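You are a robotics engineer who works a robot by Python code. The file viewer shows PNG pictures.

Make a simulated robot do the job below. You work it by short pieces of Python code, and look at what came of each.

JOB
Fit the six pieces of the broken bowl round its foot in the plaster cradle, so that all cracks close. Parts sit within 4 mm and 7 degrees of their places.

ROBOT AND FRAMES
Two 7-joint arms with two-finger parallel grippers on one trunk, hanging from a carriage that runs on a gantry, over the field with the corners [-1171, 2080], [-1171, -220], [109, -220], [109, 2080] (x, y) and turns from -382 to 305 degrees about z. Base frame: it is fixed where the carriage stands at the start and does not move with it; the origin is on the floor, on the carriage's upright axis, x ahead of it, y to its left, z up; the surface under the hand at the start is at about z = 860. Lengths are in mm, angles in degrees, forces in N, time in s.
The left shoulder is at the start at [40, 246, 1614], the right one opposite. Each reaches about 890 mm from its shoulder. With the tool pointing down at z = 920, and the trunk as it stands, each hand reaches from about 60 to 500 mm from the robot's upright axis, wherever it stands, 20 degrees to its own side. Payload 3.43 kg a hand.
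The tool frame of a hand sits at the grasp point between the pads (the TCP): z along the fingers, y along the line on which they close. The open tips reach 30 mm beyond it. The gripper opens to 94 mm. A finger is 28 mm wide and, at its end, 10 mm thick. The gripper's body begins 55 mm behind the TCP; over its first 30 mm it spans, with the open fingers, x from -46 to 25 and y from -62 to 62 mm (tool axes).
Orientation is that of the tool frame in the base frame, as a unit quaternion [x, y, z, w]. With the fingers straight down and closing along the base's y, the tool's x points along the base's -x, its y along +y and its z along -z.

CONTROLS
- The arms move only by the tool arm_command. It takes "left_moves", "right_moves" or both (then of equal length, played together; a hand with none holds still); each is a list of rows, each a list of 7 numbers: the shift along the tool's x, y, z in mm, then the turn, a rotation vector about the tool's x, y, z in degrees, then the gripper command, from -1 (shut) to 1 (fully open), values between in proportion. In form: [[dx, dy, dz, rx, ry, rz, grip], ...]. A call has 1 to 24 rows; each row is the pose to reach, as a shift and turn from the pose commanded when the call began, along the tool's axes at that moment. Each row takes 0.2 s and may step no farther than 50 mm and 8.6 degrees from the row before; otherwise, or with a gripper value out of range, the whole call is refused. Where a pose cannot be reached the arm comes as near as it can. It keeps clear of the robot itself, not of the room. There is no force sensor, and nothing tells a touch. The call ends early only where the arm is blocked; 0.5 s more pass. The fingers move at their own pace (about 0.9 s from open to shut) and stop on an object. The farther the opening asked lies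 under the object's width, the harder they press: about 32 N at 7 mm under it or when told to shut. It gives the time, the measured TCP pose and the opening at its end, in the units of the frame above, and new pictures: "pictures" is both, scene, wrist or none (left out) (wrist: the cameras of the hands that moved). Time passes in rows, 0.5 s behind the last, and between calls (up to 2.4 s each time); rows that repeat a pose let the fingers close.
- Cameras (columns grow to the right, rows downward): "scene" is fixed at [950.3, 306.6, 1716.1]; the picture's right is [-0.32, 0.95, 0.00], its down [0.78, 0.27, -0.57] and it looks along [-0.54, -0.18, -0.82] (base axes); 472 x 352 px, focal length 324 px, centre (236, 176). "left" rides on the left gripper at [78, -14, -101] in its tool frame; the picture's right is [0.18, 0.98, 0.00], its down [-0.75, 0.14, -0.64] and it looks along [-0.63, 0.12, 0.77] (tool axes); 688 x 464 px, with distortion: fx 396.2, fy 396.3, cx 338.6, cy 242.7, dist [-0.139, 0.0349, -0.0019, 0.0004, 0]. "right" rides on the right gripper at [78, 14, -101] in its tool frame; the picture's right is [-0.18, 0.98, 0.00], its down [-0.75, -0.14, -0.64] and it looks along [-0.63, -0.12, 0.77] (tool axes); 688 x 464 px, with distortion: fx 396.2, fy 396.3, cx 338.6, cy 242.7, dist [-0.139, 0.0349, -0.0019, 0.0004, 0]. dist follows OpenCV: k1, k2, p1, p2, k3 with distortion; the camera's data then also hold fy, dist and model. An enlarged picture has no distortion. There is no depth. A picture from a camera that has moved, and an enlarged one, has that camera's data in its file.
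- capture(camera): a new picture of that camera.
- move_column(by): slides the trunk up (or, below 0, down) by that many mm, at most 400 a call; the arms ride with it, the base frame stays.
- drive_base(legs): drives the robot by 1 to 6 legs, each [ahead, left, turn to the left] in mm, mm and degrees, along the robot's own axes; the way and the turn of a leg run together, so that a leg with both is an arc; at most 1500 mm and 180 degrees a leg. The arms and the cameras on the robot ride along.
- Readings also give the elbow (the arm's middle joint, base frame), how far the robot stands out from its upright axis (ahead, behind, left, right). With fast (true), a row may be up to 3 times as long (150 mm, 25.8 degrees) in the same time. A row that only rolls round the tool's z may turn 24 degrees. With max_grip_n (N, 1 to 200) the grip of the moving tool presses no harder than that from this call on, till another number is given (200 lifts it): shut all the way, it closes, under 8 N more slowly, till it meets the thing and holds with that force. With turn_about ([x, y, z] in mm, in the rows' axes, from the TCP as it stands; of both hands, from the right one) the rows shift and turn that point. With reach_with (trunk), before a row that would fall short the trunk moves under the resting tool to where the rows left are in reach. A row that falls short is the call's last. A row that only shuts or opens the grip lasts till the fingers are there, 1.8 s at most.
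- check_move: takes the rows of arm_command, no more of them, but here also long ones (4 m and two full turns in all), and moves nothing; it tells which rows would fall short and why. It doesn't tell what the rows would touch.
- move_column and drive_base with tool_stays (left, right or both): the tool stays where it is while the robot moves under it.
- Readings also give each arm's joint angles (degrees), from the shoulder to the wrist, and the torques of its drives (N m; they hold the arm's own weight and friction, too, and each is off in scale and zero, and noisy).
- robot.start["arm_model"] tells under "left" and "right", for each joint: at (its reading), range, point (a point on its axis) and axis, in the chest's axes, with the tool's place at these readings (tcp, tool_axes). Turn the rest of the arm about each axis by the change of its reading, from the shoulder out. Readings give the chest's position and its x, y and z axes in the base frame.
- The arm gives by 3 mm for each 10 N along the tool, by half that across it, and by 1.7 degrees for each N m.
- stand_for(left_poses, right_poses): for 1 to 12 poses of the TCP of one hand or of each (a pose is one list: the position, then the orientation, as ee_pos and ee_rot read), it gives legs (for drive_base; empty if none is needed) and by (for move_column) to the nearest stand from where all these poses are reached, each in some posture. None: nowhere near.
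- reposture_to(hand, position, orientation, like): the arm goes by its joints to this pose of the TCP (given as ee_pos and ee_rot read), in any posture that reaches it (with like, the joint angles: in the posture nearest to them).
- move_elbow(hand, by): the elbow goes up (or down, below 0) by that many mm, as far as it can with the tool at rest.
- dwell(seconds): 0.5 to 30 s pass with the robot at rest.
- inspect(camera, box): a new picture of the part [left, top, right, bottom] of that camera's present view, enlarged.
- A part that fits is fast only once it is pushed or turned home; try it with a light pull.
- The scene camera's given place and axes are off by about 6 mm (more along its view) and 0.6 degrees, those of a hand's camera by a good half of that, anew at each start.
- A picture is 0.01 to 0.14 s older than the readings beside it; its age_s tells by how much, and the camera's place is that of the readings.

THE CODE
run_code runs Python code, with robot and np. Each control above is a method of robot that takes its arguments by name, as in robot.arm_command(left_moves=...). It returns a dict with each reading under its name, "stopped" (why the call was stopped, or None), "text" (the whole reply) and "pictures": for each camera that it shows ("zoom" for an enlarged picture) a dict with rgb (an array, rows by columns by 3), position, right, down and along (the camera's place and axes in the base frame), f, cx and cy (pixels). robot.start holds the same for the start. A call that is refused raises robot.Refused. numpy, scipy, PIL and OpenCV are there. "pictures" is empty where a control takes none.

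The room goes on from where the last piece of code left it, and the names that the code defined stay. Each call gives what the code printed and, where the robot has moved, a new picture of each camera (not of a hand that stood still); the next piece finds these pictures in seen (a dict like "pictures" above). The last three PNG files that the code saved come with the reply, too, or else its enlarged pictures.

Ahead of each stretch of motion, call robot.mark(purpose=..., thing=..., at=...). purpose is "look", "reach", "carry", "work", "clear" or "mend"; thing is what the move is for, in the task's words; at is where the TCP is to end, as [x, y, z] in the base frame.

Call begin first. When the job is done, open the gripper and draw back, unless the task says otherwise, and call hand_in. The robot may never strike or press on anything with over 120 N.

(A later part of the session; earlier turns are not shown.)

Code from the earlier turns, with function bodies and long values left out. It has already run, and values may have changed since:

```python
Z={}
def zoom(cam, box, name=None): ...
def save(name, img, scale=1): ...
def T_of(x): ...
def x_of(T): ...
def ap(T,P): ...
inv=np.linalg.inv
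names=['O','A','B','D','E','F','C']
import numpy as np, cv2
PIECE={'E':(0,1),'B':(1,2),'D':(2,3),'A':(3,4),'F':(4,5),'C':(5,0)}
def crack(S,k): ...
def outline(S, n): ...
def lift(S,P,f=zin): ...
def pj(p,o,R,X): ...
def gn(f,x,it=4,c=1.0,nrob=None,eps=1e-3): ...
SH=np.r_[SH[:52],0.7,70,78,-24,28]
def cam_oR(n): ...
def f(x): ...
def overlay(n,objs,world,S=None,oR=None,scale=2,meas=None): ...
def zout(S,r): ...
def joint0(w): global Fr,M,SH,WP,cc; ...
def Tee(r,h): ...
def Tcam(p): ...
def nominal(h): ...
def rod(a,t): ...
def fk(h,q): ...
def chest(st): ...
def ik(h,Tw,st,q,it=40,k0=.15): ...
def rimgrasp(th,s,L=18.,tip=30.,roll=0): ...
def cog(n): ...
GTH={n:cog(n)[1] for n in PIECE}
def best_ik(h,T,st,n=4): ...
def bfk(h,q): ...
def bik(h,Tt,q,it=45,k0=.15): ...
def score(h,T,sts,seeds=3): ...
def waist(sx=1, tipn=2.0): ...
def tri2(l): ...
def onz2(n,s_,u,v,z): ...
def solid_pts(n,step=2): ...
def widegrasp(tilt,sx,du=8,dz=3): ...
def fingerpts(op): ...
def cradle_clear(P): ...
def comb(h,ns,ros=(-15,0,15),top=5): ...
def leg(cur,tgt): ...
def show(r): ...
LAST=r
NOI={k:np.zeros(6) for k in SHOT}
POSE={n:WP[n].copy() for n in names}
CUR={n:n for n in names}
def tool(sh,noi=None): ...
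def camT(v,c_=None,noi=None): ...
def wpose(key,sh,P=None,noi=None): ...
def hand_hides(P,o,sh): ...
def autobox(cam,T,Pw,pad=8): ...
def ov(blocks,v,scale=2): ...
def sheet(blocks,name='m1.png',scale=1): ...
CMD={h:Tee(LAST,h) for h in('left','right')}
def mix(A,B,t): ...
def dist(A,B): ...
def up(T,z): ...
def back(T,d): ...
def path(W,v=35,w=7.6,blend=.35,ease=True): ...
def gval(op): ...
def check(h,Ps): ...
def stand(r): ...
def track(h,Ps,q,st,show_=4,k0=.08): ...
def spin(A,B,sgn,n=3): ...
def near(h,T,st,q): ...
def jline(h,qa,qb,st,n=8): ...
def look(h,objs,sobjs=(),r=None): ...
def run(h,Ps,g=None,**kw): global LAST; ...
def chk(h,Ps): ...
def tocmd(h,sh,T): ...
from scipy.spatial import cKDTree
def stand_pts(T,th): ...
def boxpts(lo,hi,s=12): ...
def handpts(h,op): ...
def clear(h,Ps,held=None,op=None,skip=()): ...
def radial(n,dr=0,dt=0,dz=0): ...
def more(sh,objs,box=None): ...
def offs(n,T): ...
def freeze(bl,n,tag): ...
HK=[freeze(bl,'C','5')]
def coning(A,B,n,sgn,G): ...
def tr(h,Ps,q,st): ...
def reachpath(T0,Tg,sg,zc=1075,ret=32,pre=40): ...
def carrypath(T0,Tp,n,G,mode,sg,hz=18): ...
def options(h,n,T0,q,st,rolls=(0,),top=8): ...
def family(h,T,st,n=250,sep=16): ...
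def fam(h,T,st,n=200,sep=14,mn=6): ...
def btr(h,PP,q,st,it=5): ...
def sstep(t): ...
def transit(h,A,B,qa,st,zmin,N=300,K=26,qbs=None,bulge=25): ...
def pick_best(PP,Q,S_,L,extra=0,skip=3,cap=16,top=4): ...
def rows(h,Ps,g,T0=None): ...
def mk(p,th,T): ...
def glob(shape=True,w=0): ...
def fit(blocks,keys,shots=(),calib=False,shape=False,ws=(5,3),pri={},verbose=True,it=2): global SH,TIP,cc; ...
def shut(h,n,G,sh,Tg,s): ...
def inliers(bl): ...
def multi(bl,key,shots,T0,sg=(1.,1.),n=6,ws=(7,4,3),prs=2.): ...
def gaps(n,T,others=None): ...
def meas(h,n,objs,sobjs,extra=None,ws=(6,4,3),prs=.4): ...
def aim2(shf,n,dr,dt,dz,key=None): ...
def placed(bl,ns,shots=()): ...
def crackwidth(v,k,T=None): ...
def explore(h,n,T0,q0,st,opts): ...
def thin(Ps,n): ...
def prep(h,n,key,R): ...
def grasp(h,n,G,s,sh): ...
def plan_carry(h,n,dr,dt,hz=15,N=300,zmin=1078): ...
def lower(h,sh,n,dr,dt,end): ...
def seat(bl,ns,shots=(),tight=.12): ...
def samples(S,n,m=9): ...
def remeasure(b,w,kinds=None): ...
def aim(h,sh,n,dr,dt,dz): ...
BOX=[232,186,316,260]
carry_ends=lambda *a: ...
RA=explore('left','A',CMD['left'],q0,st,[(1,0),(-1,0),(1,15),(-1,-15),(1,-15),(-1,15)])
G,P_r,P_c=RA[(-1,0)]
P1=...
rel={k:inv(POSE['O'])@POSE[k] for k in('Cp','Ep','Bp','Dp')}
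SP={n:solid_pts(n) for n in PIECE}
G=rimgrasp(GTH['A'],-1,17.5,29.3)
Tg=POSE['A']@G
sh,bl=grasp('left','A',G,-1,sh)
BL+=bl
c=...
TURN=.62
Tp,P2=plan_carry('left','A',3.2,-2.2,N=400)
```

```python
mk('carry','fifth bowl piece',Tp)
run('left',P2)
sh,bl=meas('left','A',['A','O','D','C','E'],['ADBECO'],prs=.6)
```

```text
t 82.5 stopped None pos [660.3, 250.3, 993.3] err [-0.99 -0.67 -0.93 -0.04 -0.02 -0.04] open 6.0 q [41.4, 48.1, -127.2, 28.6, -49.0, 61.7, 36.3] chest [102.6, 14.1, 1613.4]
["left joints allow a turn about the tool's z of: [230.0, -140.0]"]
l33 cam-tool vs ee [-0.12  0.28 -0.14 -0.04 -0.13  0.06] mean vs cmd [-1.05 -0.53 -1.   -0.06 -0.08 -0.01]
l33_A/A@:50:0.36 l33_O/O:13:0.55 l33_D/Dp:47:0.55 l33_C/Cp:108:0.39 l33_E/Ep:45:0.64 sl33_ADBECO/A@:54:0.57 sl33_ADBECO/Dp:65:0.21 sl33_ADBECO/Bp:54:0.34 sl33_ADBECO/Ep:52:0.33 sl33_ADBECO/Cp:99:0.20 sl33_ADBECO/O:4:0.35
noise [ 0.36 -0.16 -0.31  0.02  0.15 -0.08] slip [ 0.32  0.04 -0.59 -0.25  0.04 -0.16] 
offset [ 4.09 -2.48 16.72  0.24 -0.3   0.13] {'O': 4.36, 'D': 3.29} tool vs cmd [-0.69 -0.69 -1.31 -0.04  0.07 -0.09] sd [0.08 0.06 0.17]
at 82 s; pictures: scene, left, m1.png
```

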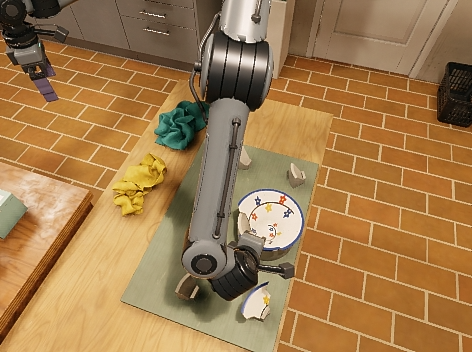

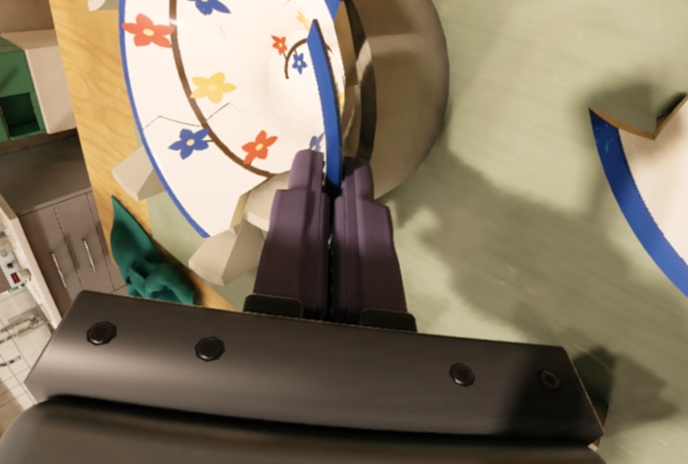

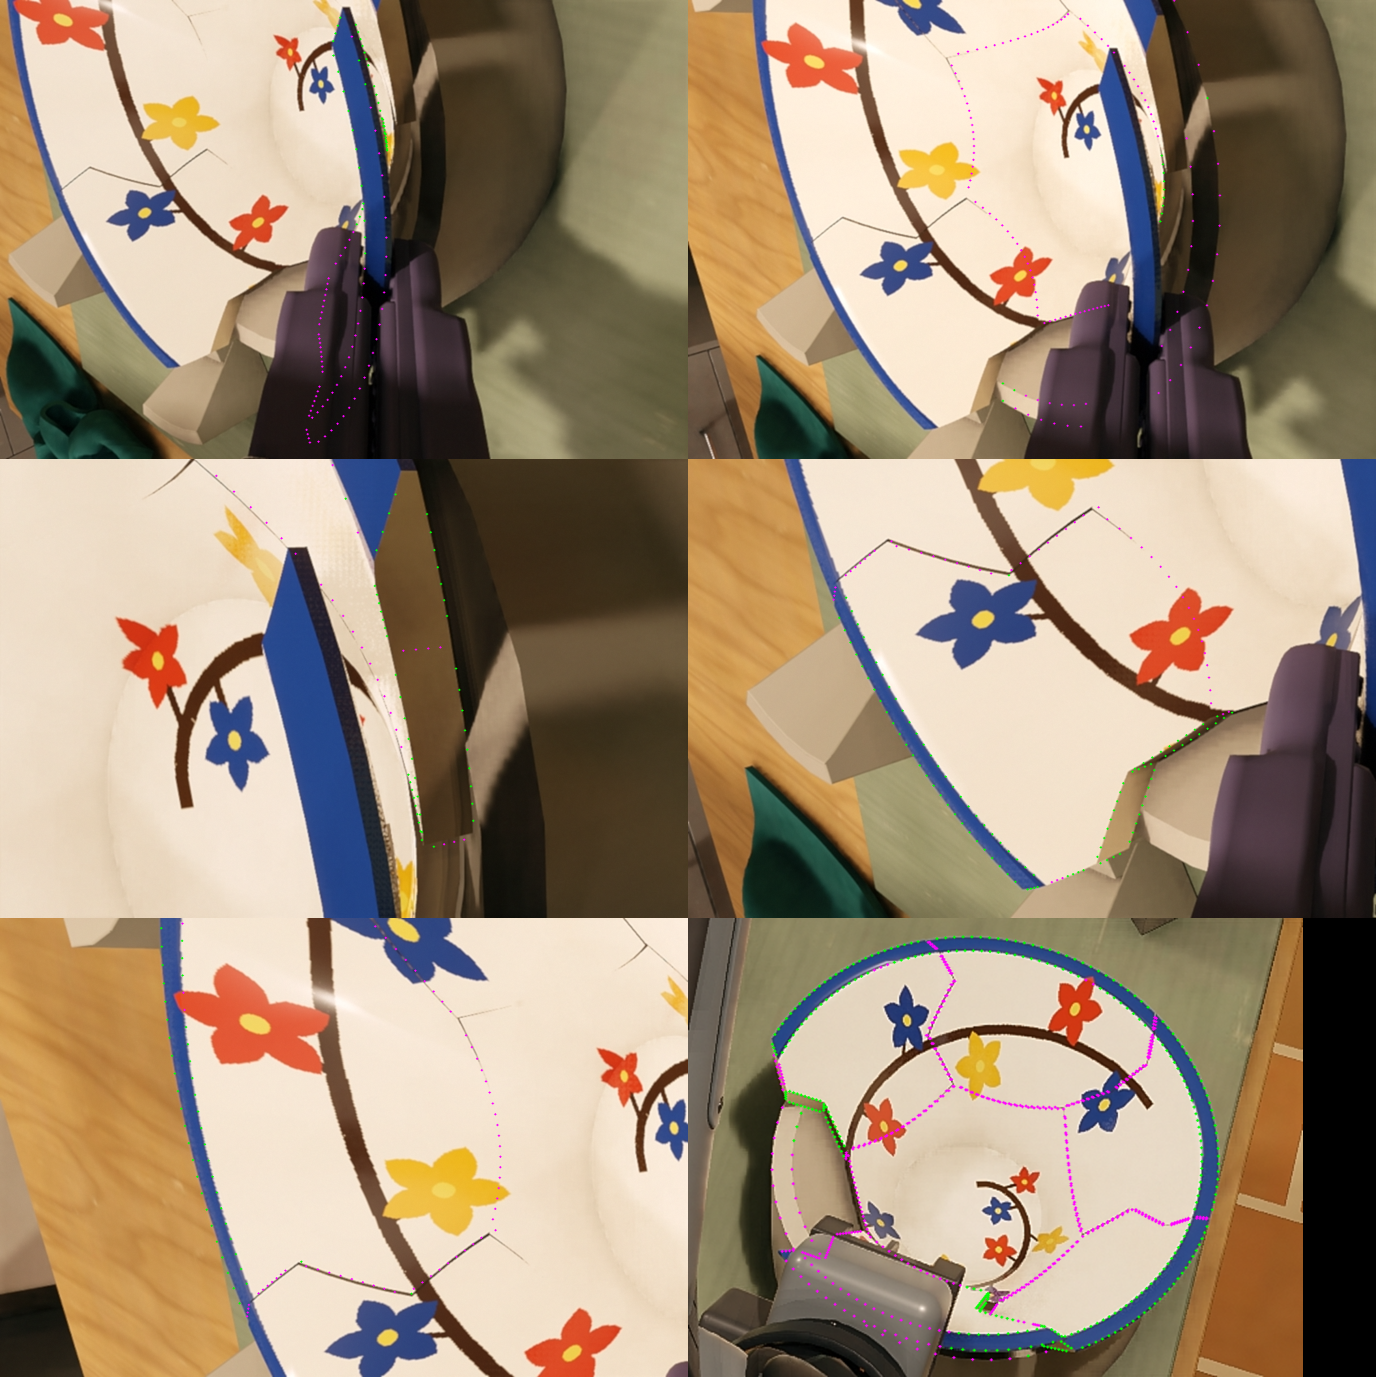

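```python
HK.append(freeze(bl,'A','33'))
lower('left',sh,'A',3.4,-2.8,(2.1,-0.7,2.9))
sh,bl=meas('left','A',['A','O','D','C','E'],['ADBECO'],prs=.4)
```

```text
t 83.9 stopped None pos [658.4, 253.6, 977.7] err [-0.7   0.14  0.52  0.15  0.18 -0.14] open 6.1 q [37.4, 44.3, -130.5, 21.5, -41.8, 68.1, 41.9] chest [102.5, 14.2, 1613.4]
["left joints allow a turn about the tool's z of: [240.0, -130.0]"]
l34 cam-tool vs ee [ 1.14 -0.78 -1.15 -0.16 -0.17  0.08] mean vs cmd [-0.13 -0.25 -0.06  0.07  0.09 -0.1 ]
l34_A/A@:33:0.36 l34_O/O:10:0.85 l34_D/Dp:23:0.32 l34_C/Cp:112:0.36 l34_E/Ep:46:0.58 sl34_ADBECO/A@:41:0.26 sl34_ADBECO/Dp:74:0.31 sl34_ADBECO/Bp:54:0.34 sl34_ADBECO/Ep:52:0.34 sl34_ADBECO/Cp:99:0.19 sl34_ADBECO/O:6:0.56
noise [-0.42 -0.24 -0.71  0.13  0.01 -0.06] slip [ 0.03  0.03 -0.37  0.    0.26 -0.12] 
offset [2.03 0.4  2.75 0.35 0.25 0.57] {'O': 1.57, 'D': 0.71} tool vs cmd [-0.55 -0.48 -0.77  0.2   0.1  -0.16] sd [0.09 0.05 0.19]
at 84 s; pictures: scene, left, m1.png
```

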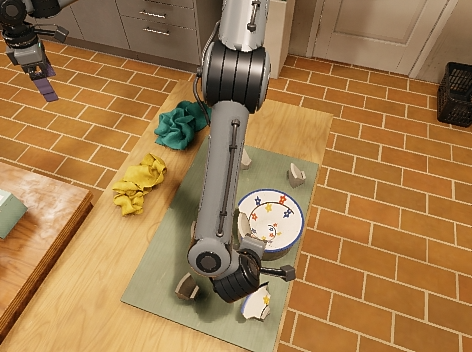

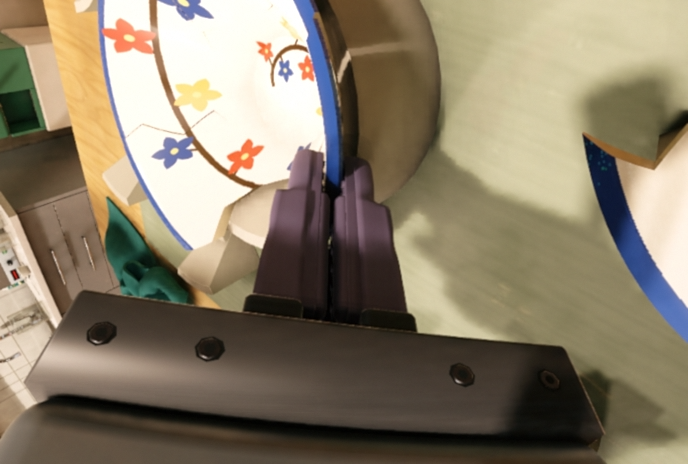

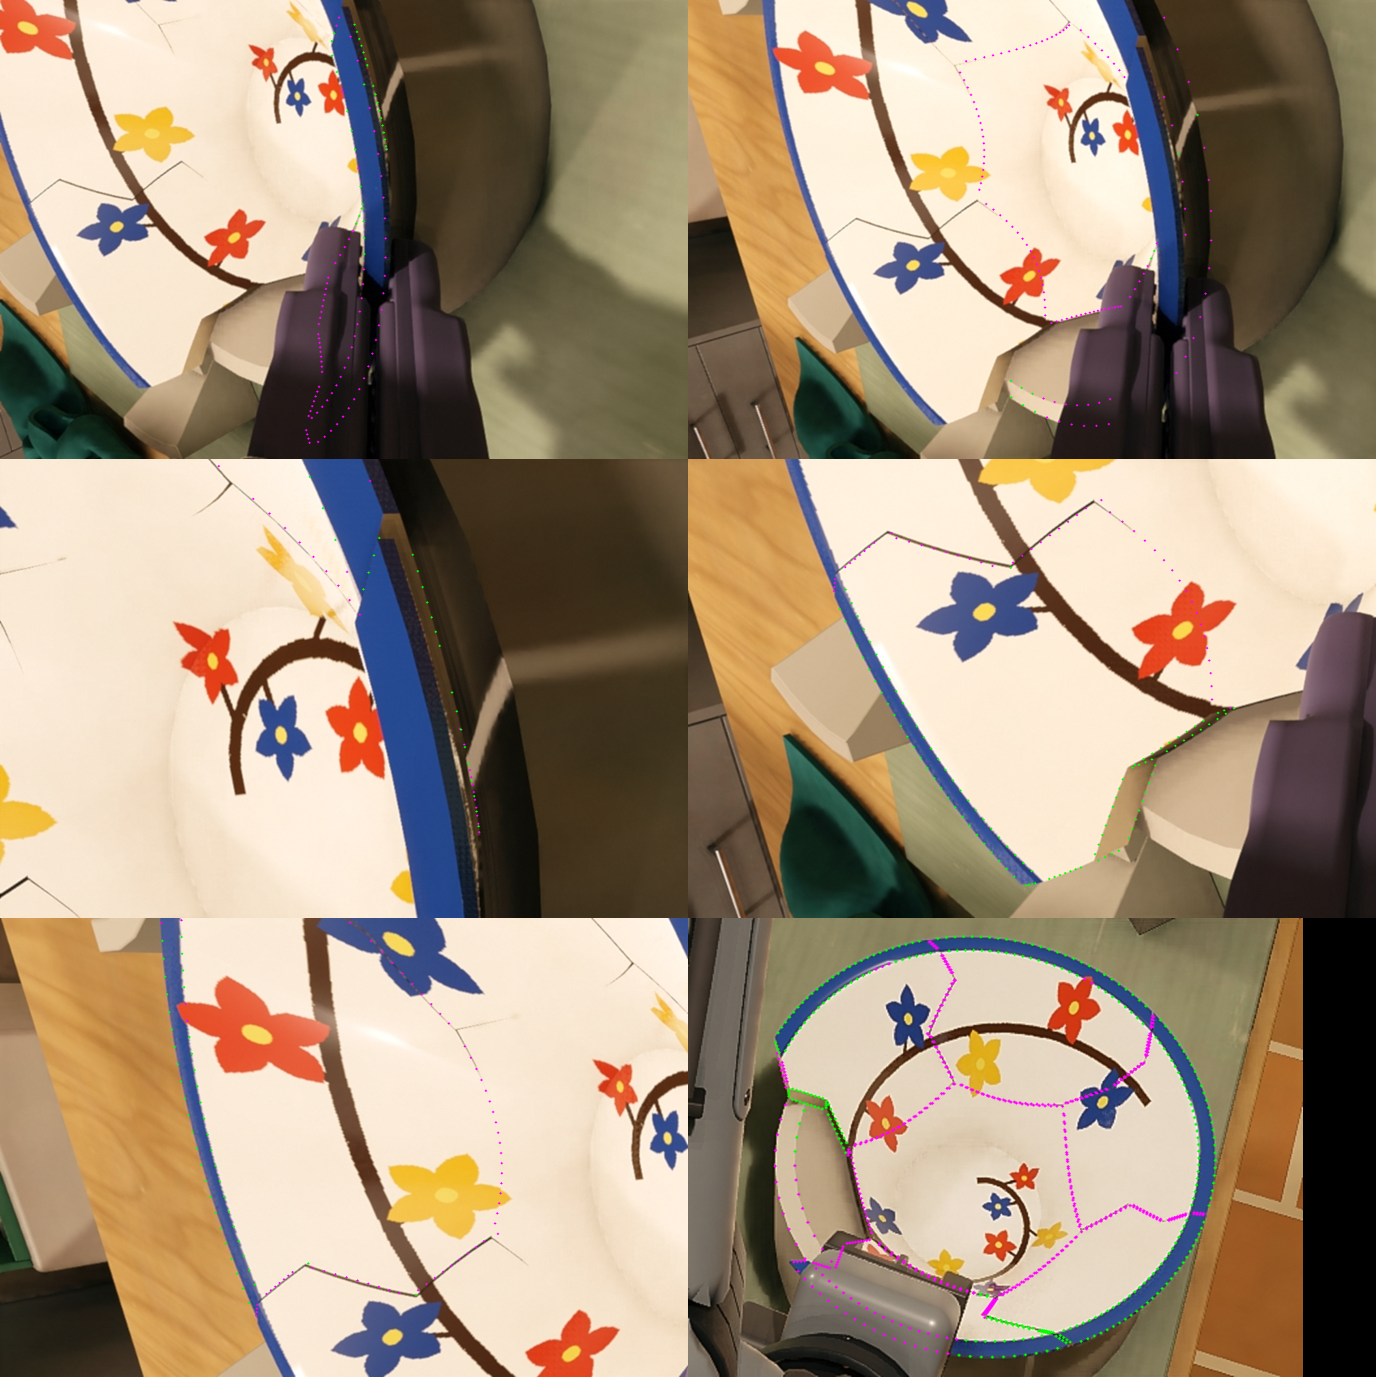

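```python
HK.append(freeze(bl,'A','34'))
a=zoom('scene',BOX,'sx_8')
T1=aim('left',sh,'A',2.0,0.1,2.45); TA=wpose('A@',sh)
mk('clear','fifth bowl piece',back(T1,35))
run('left',[T1,T1],[-1,gval(24)])
CUR['A']='Ap'; POSE['Ap']=TA.copy()
sh,bl=look('left',['A','O','D','C','E'],['ADBECO'])
fit([b for b in bl if b['ob']!='A' and b['v'][0]!='s'],[],[sh],ws=(8,4),verbose=False)
ab=[b for b in bl if b['ob']=='A']
for d in(2,1,0):
    T0=POSE['O']@T_of([0,0,0,0,0,TURN])@radial('A',d,0,1.2*d); POSE['Ap']=T0.copy()
    fit(ab,['Ap'],ws=(6,4,3),pri={'Ap':(T0,np.full(6,.6))},verbose=False); print(d,round(inliers(ab)),offs('A',POSE['Ap']))
a=zoom('scene',BOX,'sx_9'); save('m2.png',np.hstack([Z['sx_8']['rgb'],a['rgb']]),1.5)
for b in bl: remeasure(b,3)
sheet(bl)
```

```text
t 84.8 stopped None pos [660.5, 253.9, 978.7] err [-0.94  1.14 -1.82  0.23  0.14  0.14] open 23.8 q [37.3, 44.6, -129.9, 21.7, -41.7, 67.9, 41.4] chest [102.7, 14.2, 1613.4]
["left joints allow a turn about the tool's z of: [240.0, -130.0]"]
l35 cam-tool vs ee [-0.37 -1.38  1.32  0.   -0.17 -0.  ] mean vs cmd [-1.12  0.44 -1.17  0.24  0.05  0.14]
2 48 [ 1.16  0.63  0.92 -0.3   0.42  0.8 ]
1 42 [ 0.87  0.79  0.61 -0.1   0.59  0.78]
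0 40 [0.76 0.59 0.35 0.01 0.5  0.6 ]
at 85 s; pictures: scene, left, m2.png, m1.png
```

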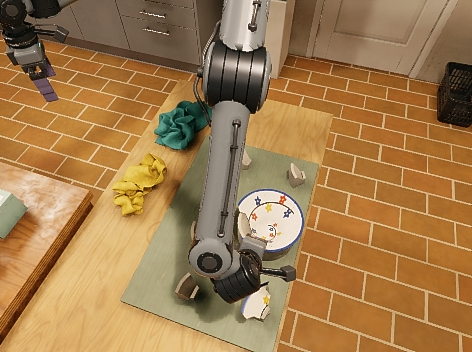

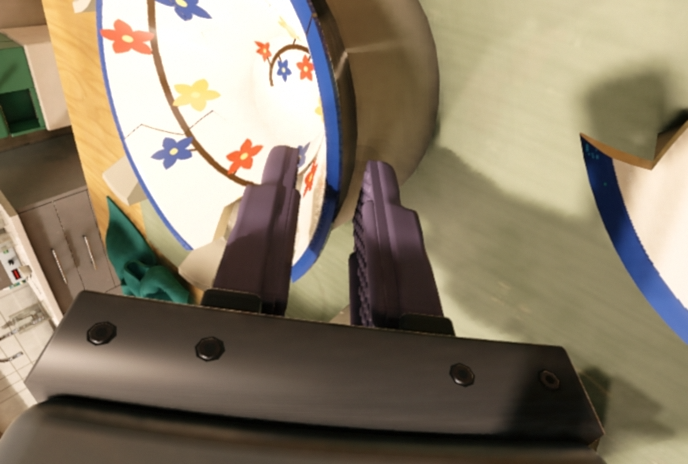

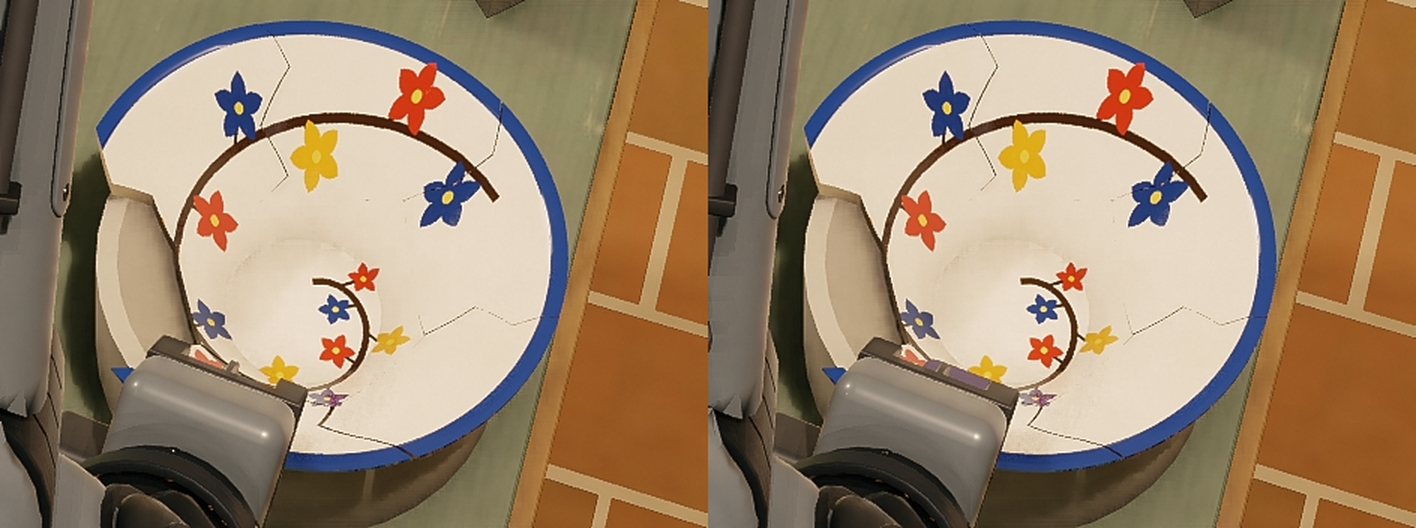

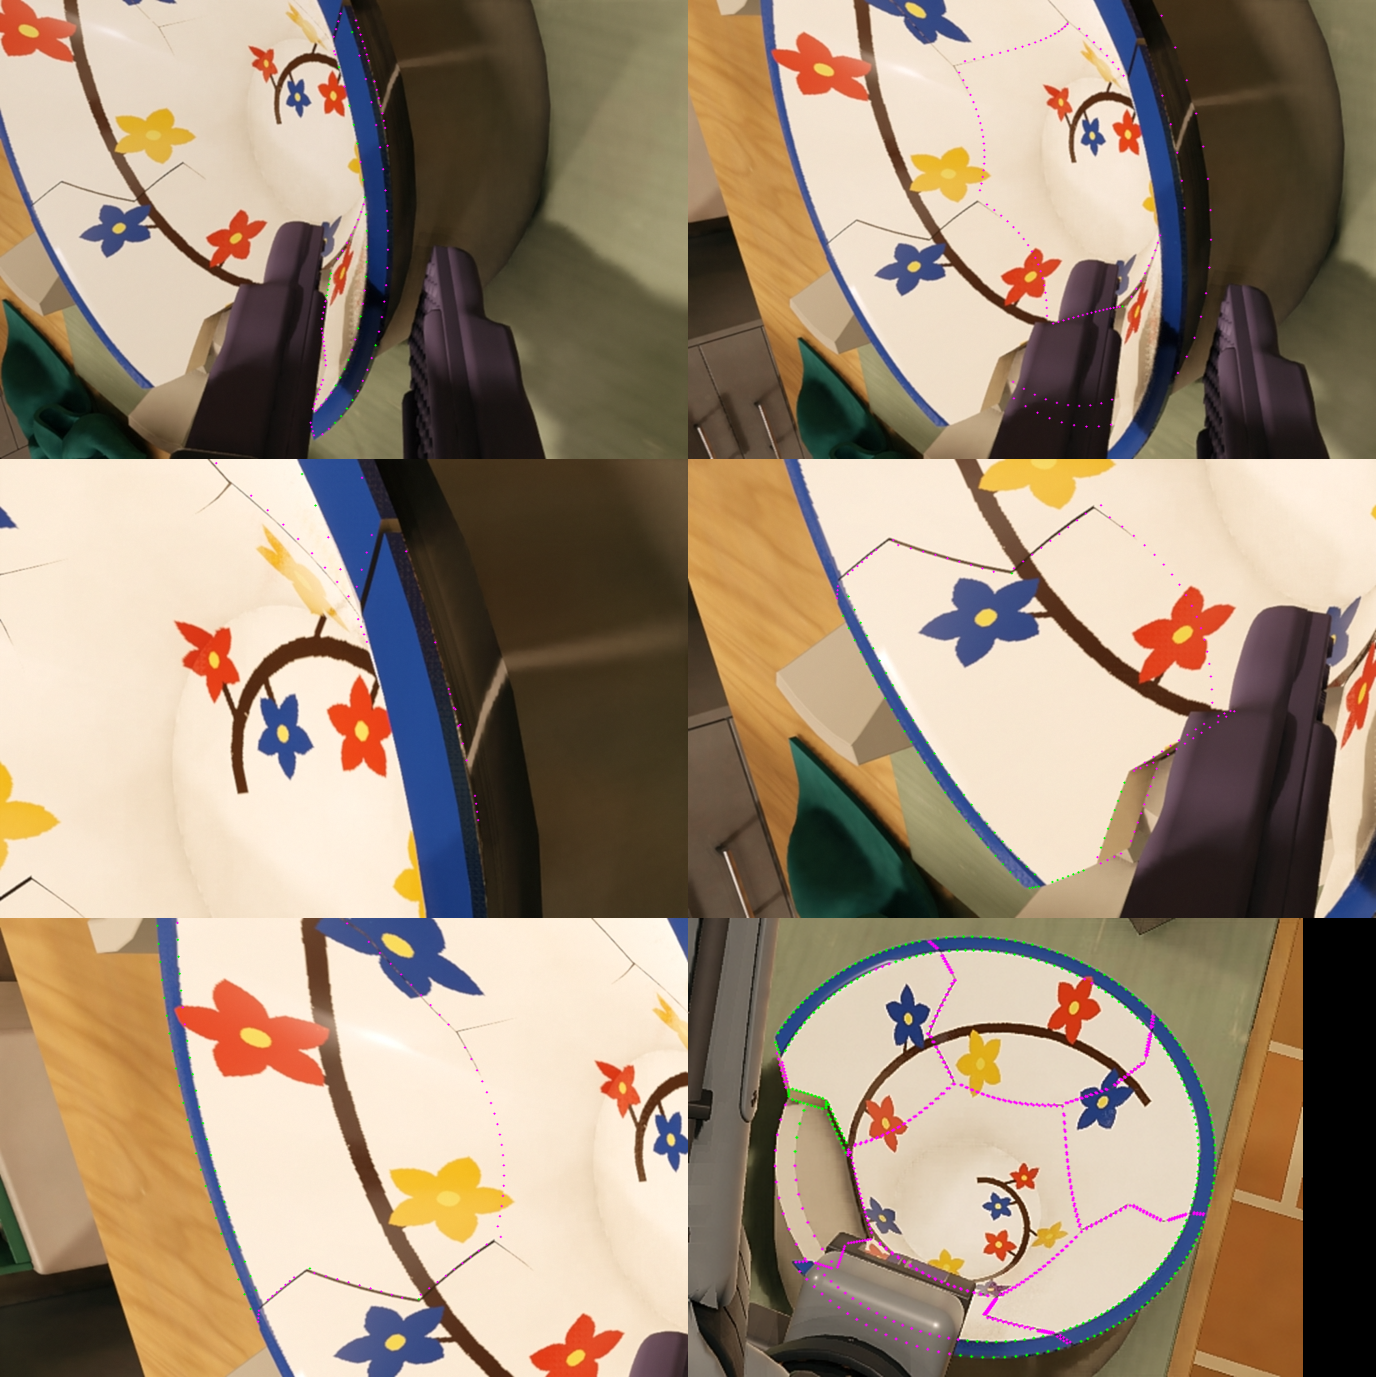

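```python
POSE['Ap']=POSE['O']@T_of([0,0,0,0,0,.6])@radial('A',.6,0,.6)
st=stand(LAST); q0=LAST['left_joint angles']
RF=explore('left','F',CMD['left'],q0,st,[(-1,0),(1,0),(-1,15),(-1,-15)])
for key in RF:
    G,P_r,P_c=RF[key]; Tg=POSE['F']@G; Tp=POSE['O']@G; P1=path([CMD['left']]+list(P_r),v=38,w=8.3); P2=path([Tg]+list(P_c)+[up(Tp,16)],v=34,w=8.)
    print(key,len(P1),len(P2),chk('left',thin(P1,11)+[Tg]+thin(P2,11)+[Tp]))
```

```text
-- -1 0
85 score 18.1 margin 28 rows 16.6 jl 106 [  50.   54. -118.   62.  -56.  -25.  -40.]
51 score 16.3 margin 7 rows 7.1 jl 58 [  54.   55. -110.   75.  -77.   -2.   10.]
210 score 16.2 margin 7 rows 6.9 jl 57 [  54.   55. -110.   75.  -77.   -2.   10.]
grasp [29. 29. 27.] place [  47.   45. -111.   57.  -71.    1.    4.] [10. 13.]
-- 1 0
64 score 19.8 margin 20 rows 13.0 jl 111 [ 41.  56. -99.  61. -59. -33. 132.]
185 score -3.1 margin 10 rows 39.3 jl 277 [  69.   50. -137.   79.  -64.   10. -162.]
6 score -3.1 margin 10 rows 39.4 jl 275 [  69.   50. -137.   79.  -64.   10. -162.]
grasp [32. 28. 24.] place [  58.   40. -138.   63.  -57.   16. -164.] [9. 8.]
-- -1 15
22 score 17.7 margin 27 rows 17.1 jl 113 [  48.   60. -120.   76.  -42.  -44.  -40.]
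58 score 12.6 margin 7 rows 12.2 jl 203 [ -20.   23.    5.   93.   -9. -108. -104.]
246 score 10.3 margin 5 rows 12.2 jl 210 [ -20.   24.    4.   93.   -5. -108. -107.]
grasp [25. 25. 26.] place [ -14.   24.   -1.   78.   -9.  -98. -100.] [12. 17.]
-- -1 -15
81 score 13.1 margin 15 rows 15.3 jl 112 [  50.   37. -131.   30.  -62.    9.  -45.]
202 score -41.7 margin -42 rows 7.7 jl 124 [ 47.  55. -99.  62. -81.  10.  -4.]
159 score -190.8 margin -135 rows 49.6 jl 533 [ 73.  15. 147.  75.  38.  38.  75.]
grasp [ -5. -13. -63.] place [  41.   40. -103.   35.  -77.   17.  -14.] [6. 7.]
(-1, 0) 19 12 every row is in reach
(1, 0) 15 45 every row is in reach
(-1, 15) 19 17 every row is in reach
(-1, -15) 18 13 every row is in reach
at 85 s; pictures: scene
```

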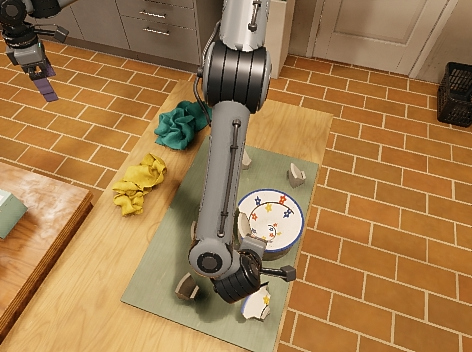

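```python
G,P_r,P_c=RF[(-1,0)]; Tg=POSE['F']@G
P1=path([CMD['left'],back(CMD['left'],26)]+[up(P,6*np.sin(np.pi*(i+1)/(len(P_r)))**.5 if i<len(P_r)-1 else 0) for i,P in enumerate(P_r)],v=38,w=8.3); print(len(P1)); clear('left',P1+[Tg],None,26)
c=chk('left',thin(P1,22)+[Tg]); print(c)
```

```text
19
0: hand 9 A z77 | 1: hand 20 A z100 | 2: hand 26 A z113 | 3: hand 43 A z132 | 4: hand 49 A z139 | 5: hand 52 A z140 | 6: hand 54 A z141 | 7: hand 56 A z142 | 8: hand 57 A z143 | 9: hand 59 A z143 | 10: hand 61 A z143 | 11: hand 62 A z143 | 12: hand 61 A z139 | 13: hand 57 A z129 | 14: hand 55 A z115 | 15: hand 46 F z101 | 16: hand 35 F z90 | 17: hand 28 F z83 | 18: hand 25 F z81 | 19: hand 7 standF z49
every row is in reach
at 85 s; pictures: scene
```

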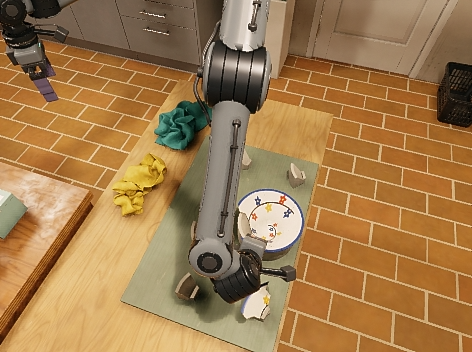

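```python
mk('reach','sixth bowl piece',Tg)
run('left',P1,gval(26))
sh,bl=look('left',['F','A','D'],['F','ADBECO'])
hb=[b for b in bl if b['v'][0]!='s' and b['ob']=='F']
fit(hb,[],[sh],ws=(12,6,3)); print(NOI[sh],'target in tool',x_of(inv(tool(sh))@Tg))
for b in bl: remeasure(b,3)
sheet(bl); a=zoom('scene',BOX,'sx_10'); save('m2.png',a['rgb'],3)
```

```text
t 89.1 stopped None pos [744.0, 238.5, 995.6] err [ 0.67  0.48  0.43  0.09 -0.01  0.07] open 25.8 q [50.3, 53.2, -118.0, 61.1, -56.1, -24.5, -39.9] chest [104.4, 15.4, 1615.4]
["left joints allow a turn about the tool's z of: [140.0, -360.0]"]
l36 cam-tool vs ee [-1.64 -1.4   1.18  0.07 -0.05 -0.02] mean vs cmd [-0.15 -0.23  1.02  0.12 -0.03  0.06]
l36_F/F:103:0.32
[ 0.03  0.07 -0.37 -0.07  0.04 -0.03] target in tool [ 0.11  0.19 41.35 -0.06 -0.01 -0.02]
at 89 s; pictures: scene, left, m1.png, m2.png
```

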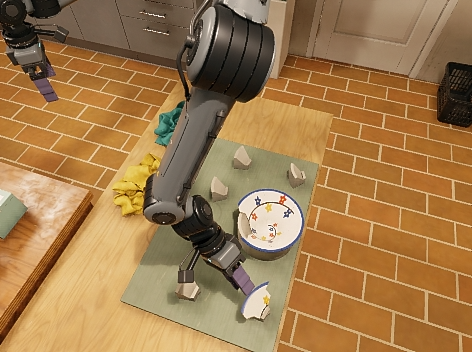

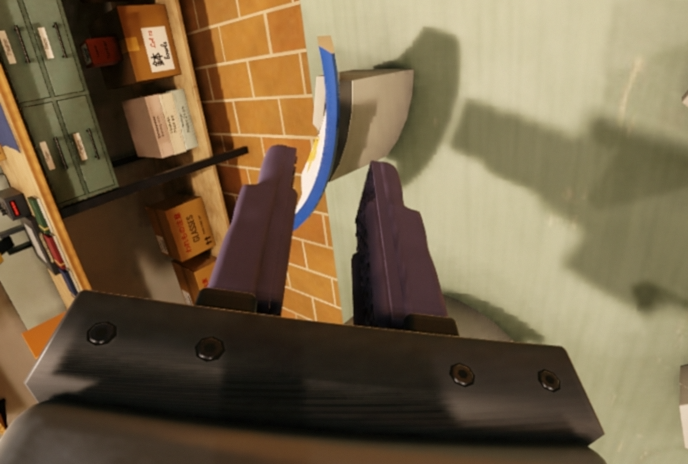

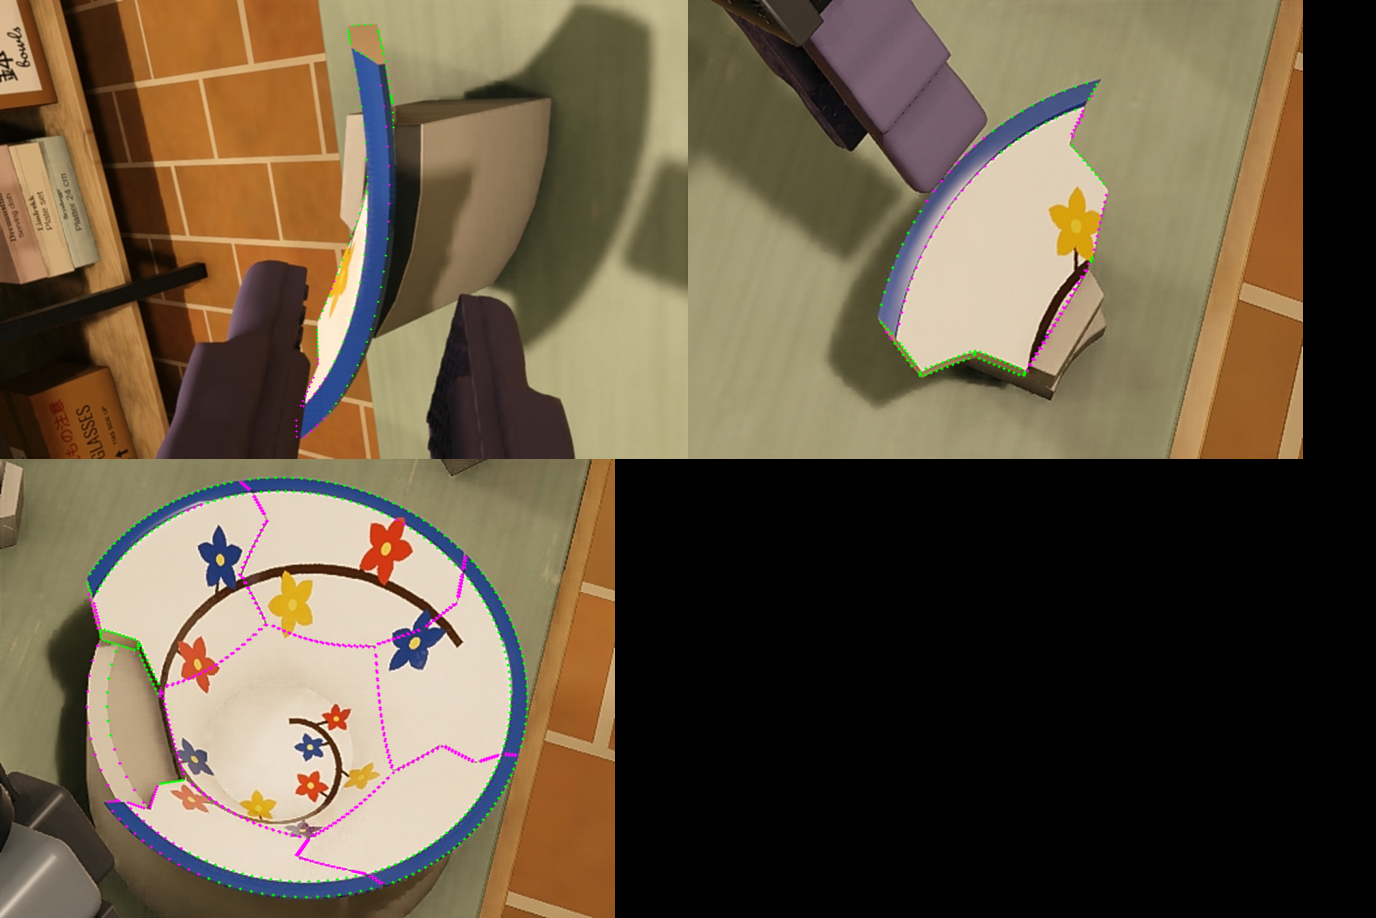

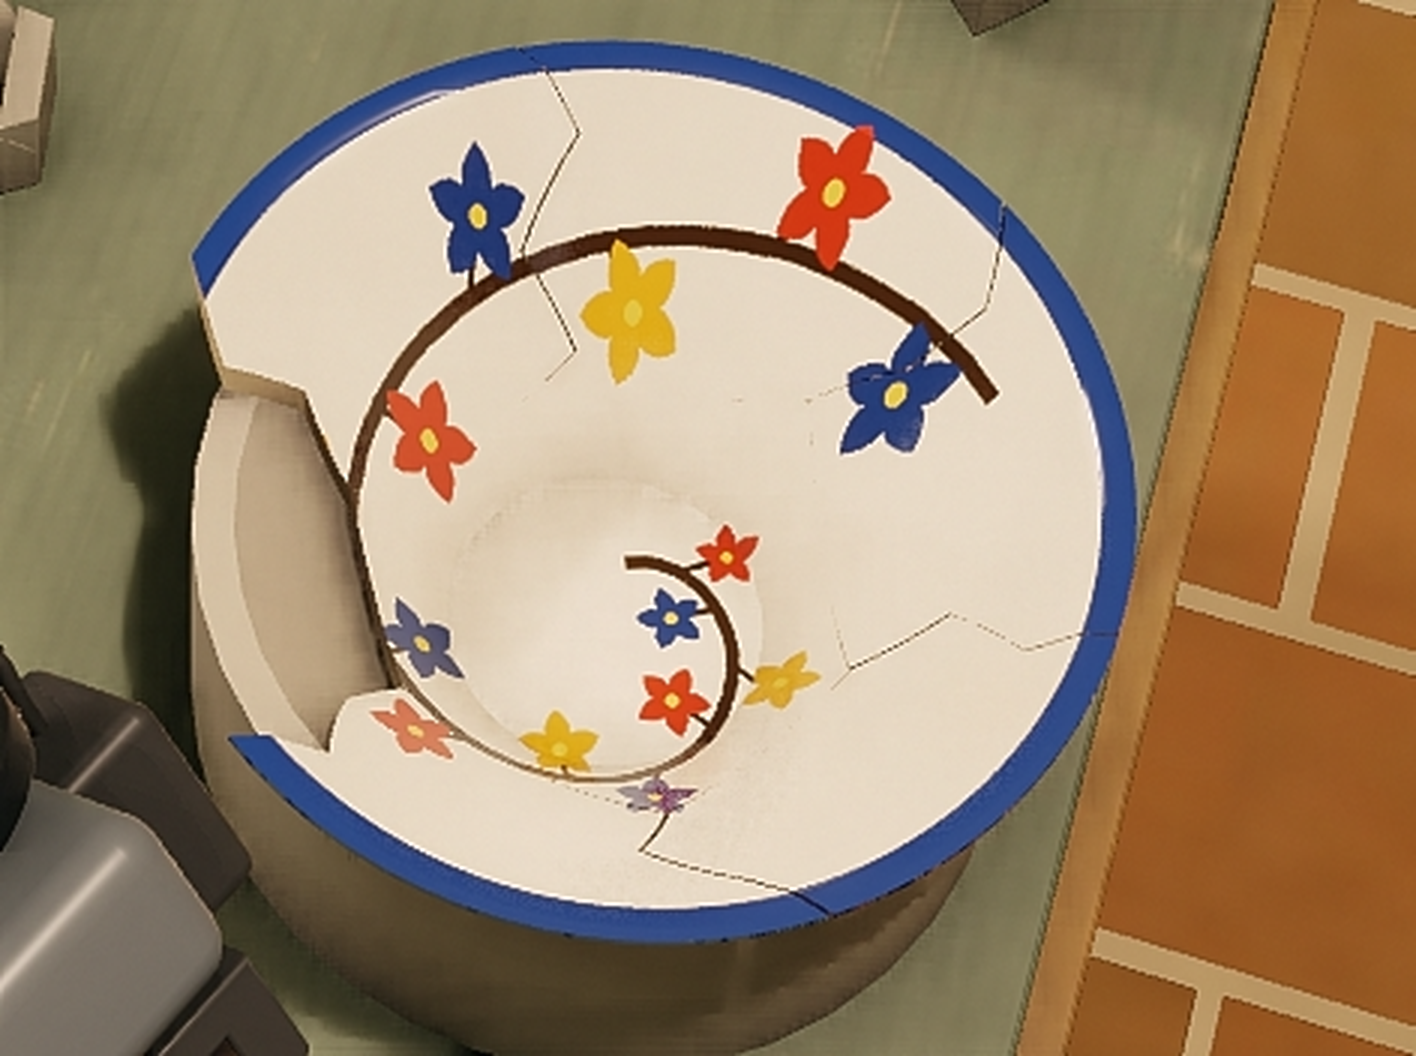

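```python
BL+=[b for b in bl if b['ob']=='F']
a=zoom('scene',[226,196,304,254],'sx_11')
b3=[dict(v=v,ob=o,key=CUR[o],sh=sh,world=dict(CUR),m=None) for v in('sx_11','sx_10') for o in 'AC']
seat(b3,'AC'); save('m1.png',ov(b3,'sx_11',3))
def seggaps(T):
    """plan gap along each of the last shard's six side faces (min, max), and to the foot"""
    Oi=inv(POSE['O']); mid=lambda P:(lift(SH,P)+lift(SH,P,zout))/2; out={}
    OF,_=outline(SH,'F'); F2=ap(Oi@T,mid(OF))[:,:2]
    for m,idx,jdx in(('A',[(3,2),(2,1),(1,0)],[(4,5),(5,6),(6,7)]),('C',[(4,5),(5,6),(6,7)],[(3,2),(2,1),(1,0)])):
        N2=ap(Oi@POSE[m+'p'],mid(outline(SH,m)[0]))[:,:2]
        for s,((i,j),(k,l)) in enumerate(zip(idx,jdx)):
            d=N2[l]-N2[k]; d/=np.linalg.norm(d); nr=np.array([d[1],-d[0]])*(1 if m=='A' else -1); out[f'{m}{s+1}']=((F2[[i,j]]-N2[k])@nr).round(2).tolist()
    return out
for dr,dt in((0,0),(1,0),(2,0)): print(dr,dt,seggaps(POSE['O']@T_of([0,0,0,0,0,.8])@radial('F',dr,dt,0)))
```

```text
A turn 0.62 offset [ 0.79  0.7   0.76 -0.13  0.24  0.5 ] {'O': 0.35, 'D': 0.62}
C turn 1.0 offset [ 0.21  1.12  0.25 -0.14  0.08  0.86] {'O': -0.35, 'E': 0.32}
0 0 {'A1': [0.31, 0.3], 'A2': [-0.07, -0.14], 'A3': [0.67, 0.65], 'C1': [-0.02, -0.08], 'C2': [0.22, 0.21], 'C3': [-0.16, -0.21]}
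1 0 {'A1': [0.85, 0.85], 'A2': [0.86, 0.79], 'A3': [0.61, 0.59], 'C1': [0.88, 0.82], 'C2': [0.16, 0.15], 'C3': [0.82, 0.77]}
2 0 {'A1': [1.4, 1.39], 'A2': [1.8, 1.73], 'A3': [0.55, 0.53], 'C1': [1.78, 1.72], 'C2': [0.1, 0.09], 'C3': [1.81, 1.76]}
at 89 s; pictures: m1.png
```

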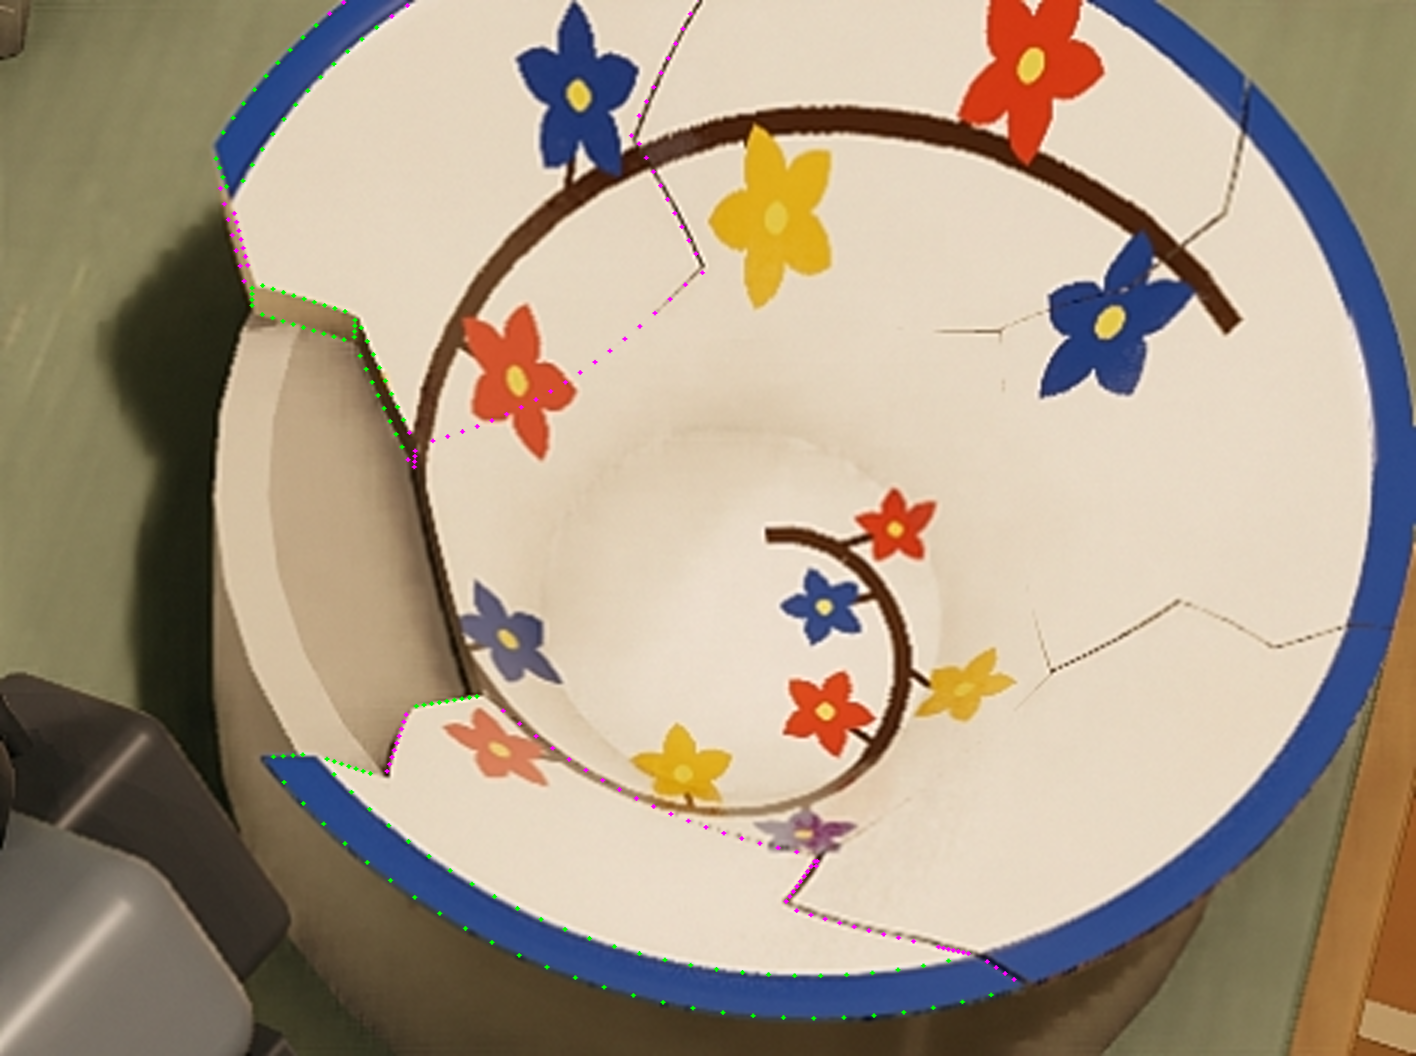

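```python
tF=np.radians(GTH['F']); FF=T_of([64*np.cos(tF),64*np.sin(tF),-27,0,0,GTH['F']])   # x outward, y toward the fifth shard, z up
TURN=.8
def Fpose(dr,dt,dz,rx=0,rz=0,ry=0,piv=(0,0,0)):
    Pv=T_of(np.r_[piv,0,0,0]); return POSE['O']@T_of([0,0,0,0,0,TURN])@FF@T_of([dr,dt,dz,0,0,0])@Pv@T_of([0,0,0,rx,ry,rz])@inv(Pv)@inv(FF)
def faces(n,idx):
    O,_=outline(SH,n); t=np.linspace(0,1,21)[:,None]; return [O[i]+(O[j]-O[i])*t for i,j in idx]
def report(T,pr=True):
    """for each face of the last shard: least gap where it overlaps its mate in height (or would), and how deep it is engaged"""
    out={}
    for m,idx,jdx in(('A',[(3,2),(2,1),(1,0)],[(4,5),(5,6),(6,7)]),('C',[(4,5),(5,6),(6,7)],[(3,2),(2,1),(1,0)]),('O',[(3,4)],[(4,5)])):
        Tm=inv(POSE[CUR[m]])@T; On=outline(SH,m)[0]
        for s,(f,(k,l)) in enumerate(zip(faces('F',idx),jdx)):
            d=On[l]-On[k]; L=np.linalg.norm(d); d/=L; nr=np.array([d[1],-d[0]])*(1 if m=='A' else -1)
            a=ap(Tm,lift(SH,f,zout)); b=ap(Tm,lift(SH,f)); u=(a[:,:2]-On[k])@d; ok=(u>=0)&(u<=L)
            if not ok.any(): continue
            top=lift(SH,On[k]+u[:,None]*d)[:,2]; e=top-a[:,2]; fr=np.clip(e/(b[:,2]-a[:,2]),0,1)[:,None]; c=a+(b-a)*fr
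            g=np.minimum((a[:,:2]-On[k])@nr,(c[:,:2]-On[k])@nr); out[f'{m}{s+1}']=(round(g[ok].min(),2),round(e[ok].min(),1),round(e[ok].max(),1))
    P=ap(inv(POSE['O'])@T,SP['F'][::3]); out['cradle']=round(cradle_clear(P).min(),1)
    if pr: print(' '.join(f'{k}:{tuple(float(x) for x in v) if isinstance(v,tuple) else v}' for k,v in out.items()))
    return out
print('level'); report(Fpose(2,0,11.3)); report(Fpose(2,0,6))
for rx,rz in((4,0),(2,0),(2,1),(2,2),(2,-1),(-2,0),(-2,-2.4)):
    o=report(Fpose(2.2,0,10.5,rx,rz),False); print(rx,rz,'slack',round(o['A3'][0]+o['C2'][0],2),end='  '); report(Fpose(2.2,0,10.5,rx,rz))
```

```text
level
A1:(1.41, -0.3, -0.3) A2:(1.74, -1.7, -1.6) A3:(0.57, -6.7, 0.0) C1:(1.71, -1.8, -1.7) C2:(0.09, -0.5, -0.5) C3:(1.73, -8.3, -2.2) O1:(1.76, -2.7, -2.3) cradle:5.7
A1:(1.39, 5.0, 5.0) A2:(1.73, 3.6, 3.7) A3:(0.55, -1.4, 5.3) C1:(1.71, 3.5, 3.6) C2:(0.09, 4.8, 4.8) C3:(1.74, -3.0, 3.1) O1:(1.76, 2.6, 3.0) cradle:2.3
4 0 slack 0.66  A1:(-0.06, -0.5, 0.7) A2:(1.79, -4.4, -2.1) A3:(1.25, -7.9, -1.8) C1:(2.09, -0.6, 1.1) C2:(-0.59, 2.9, 3.0) C3:(1.68, -3.1, 2.4) O1:(2.17, -2.0, -1.4) cradle:3.8
2 0 slack 0.64  A1:(0.72, 0.1, 0.7) A2:(1.88, -2.6, -1.4) A3:(0.88, -6.5, -0.4) C1:(1.99, -0.8, 0.2) C2:(-0.24, 1.7, 1.7) C3:(1.8, -4.9, 0.6) O1:(2.05, -1.8, -1.6) cradle:4.5
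2 1 slack 0.74  A1:(0.88, -0.5, 0.2) A2:(1.36, -2.9, -1.6) A3:(0.97, -7.3, -1.1) C1:(2.45, -0.4, 0.6) C2:(-0.23, 2.3, 2.4) C3:(2.54, -4.9, 0.6) O1:(1.75, -1.9, -1.4) cradle:4.1
2 2 slack 0.83  A1:(1.04, -1.0, -0.3) A2:(0.68, -3.2, -2.0) A3:(1.06, -8.2, -1.9) C1:(2.66, -0.0, 1.0) C2:(-0.23, 2.9, 3.0) C3:(3.14, -4.9, 0.6) O1:(1.46, -2.0, -1.2) cradle:3.7
2 -1 slack 0.55  A1:(0.58, 0.7, 1.3) A2:(2.25, -2.3, -1.1) A3:(0.81, -5.6, 0.3) C1:(1.54, -1.2, -0.3) C2:(-0.26, 1.1, 1.1) C3:(0.88, -5.7, 0.5) O1:(2.21, -1.9, -1.7) cradle:4.9
-2 0 slack -0.28  A1:(1.82, 0.7, 1.3) A2:(1.83, -0.1, 0.9) A3:(-0.2, -3.5, 2.5) C1:(1.62, -1.7, -1.0) C2:(-0.08, -0.8, -0.6) C3:(2.05, -10.1, -3.0) O1:(1.84, -2.2, -1.2) cradle:4.6
-2 -2.4 slack 0.37  A1:(1.93, 2.0, 2.5) A2:(2.98, 0.5, 1.6) A3:(0.01, -1.8, 4.3) C1:(0.7, -2.9, -2.0) C2:(0.36, -2.2, -2.1) C3:(-0.12, -10.1, -3.0) O1:(1.61, -2.6, -1.0) cradle:3.7
at 89 s; pictures: none, as the robot has not moved
```

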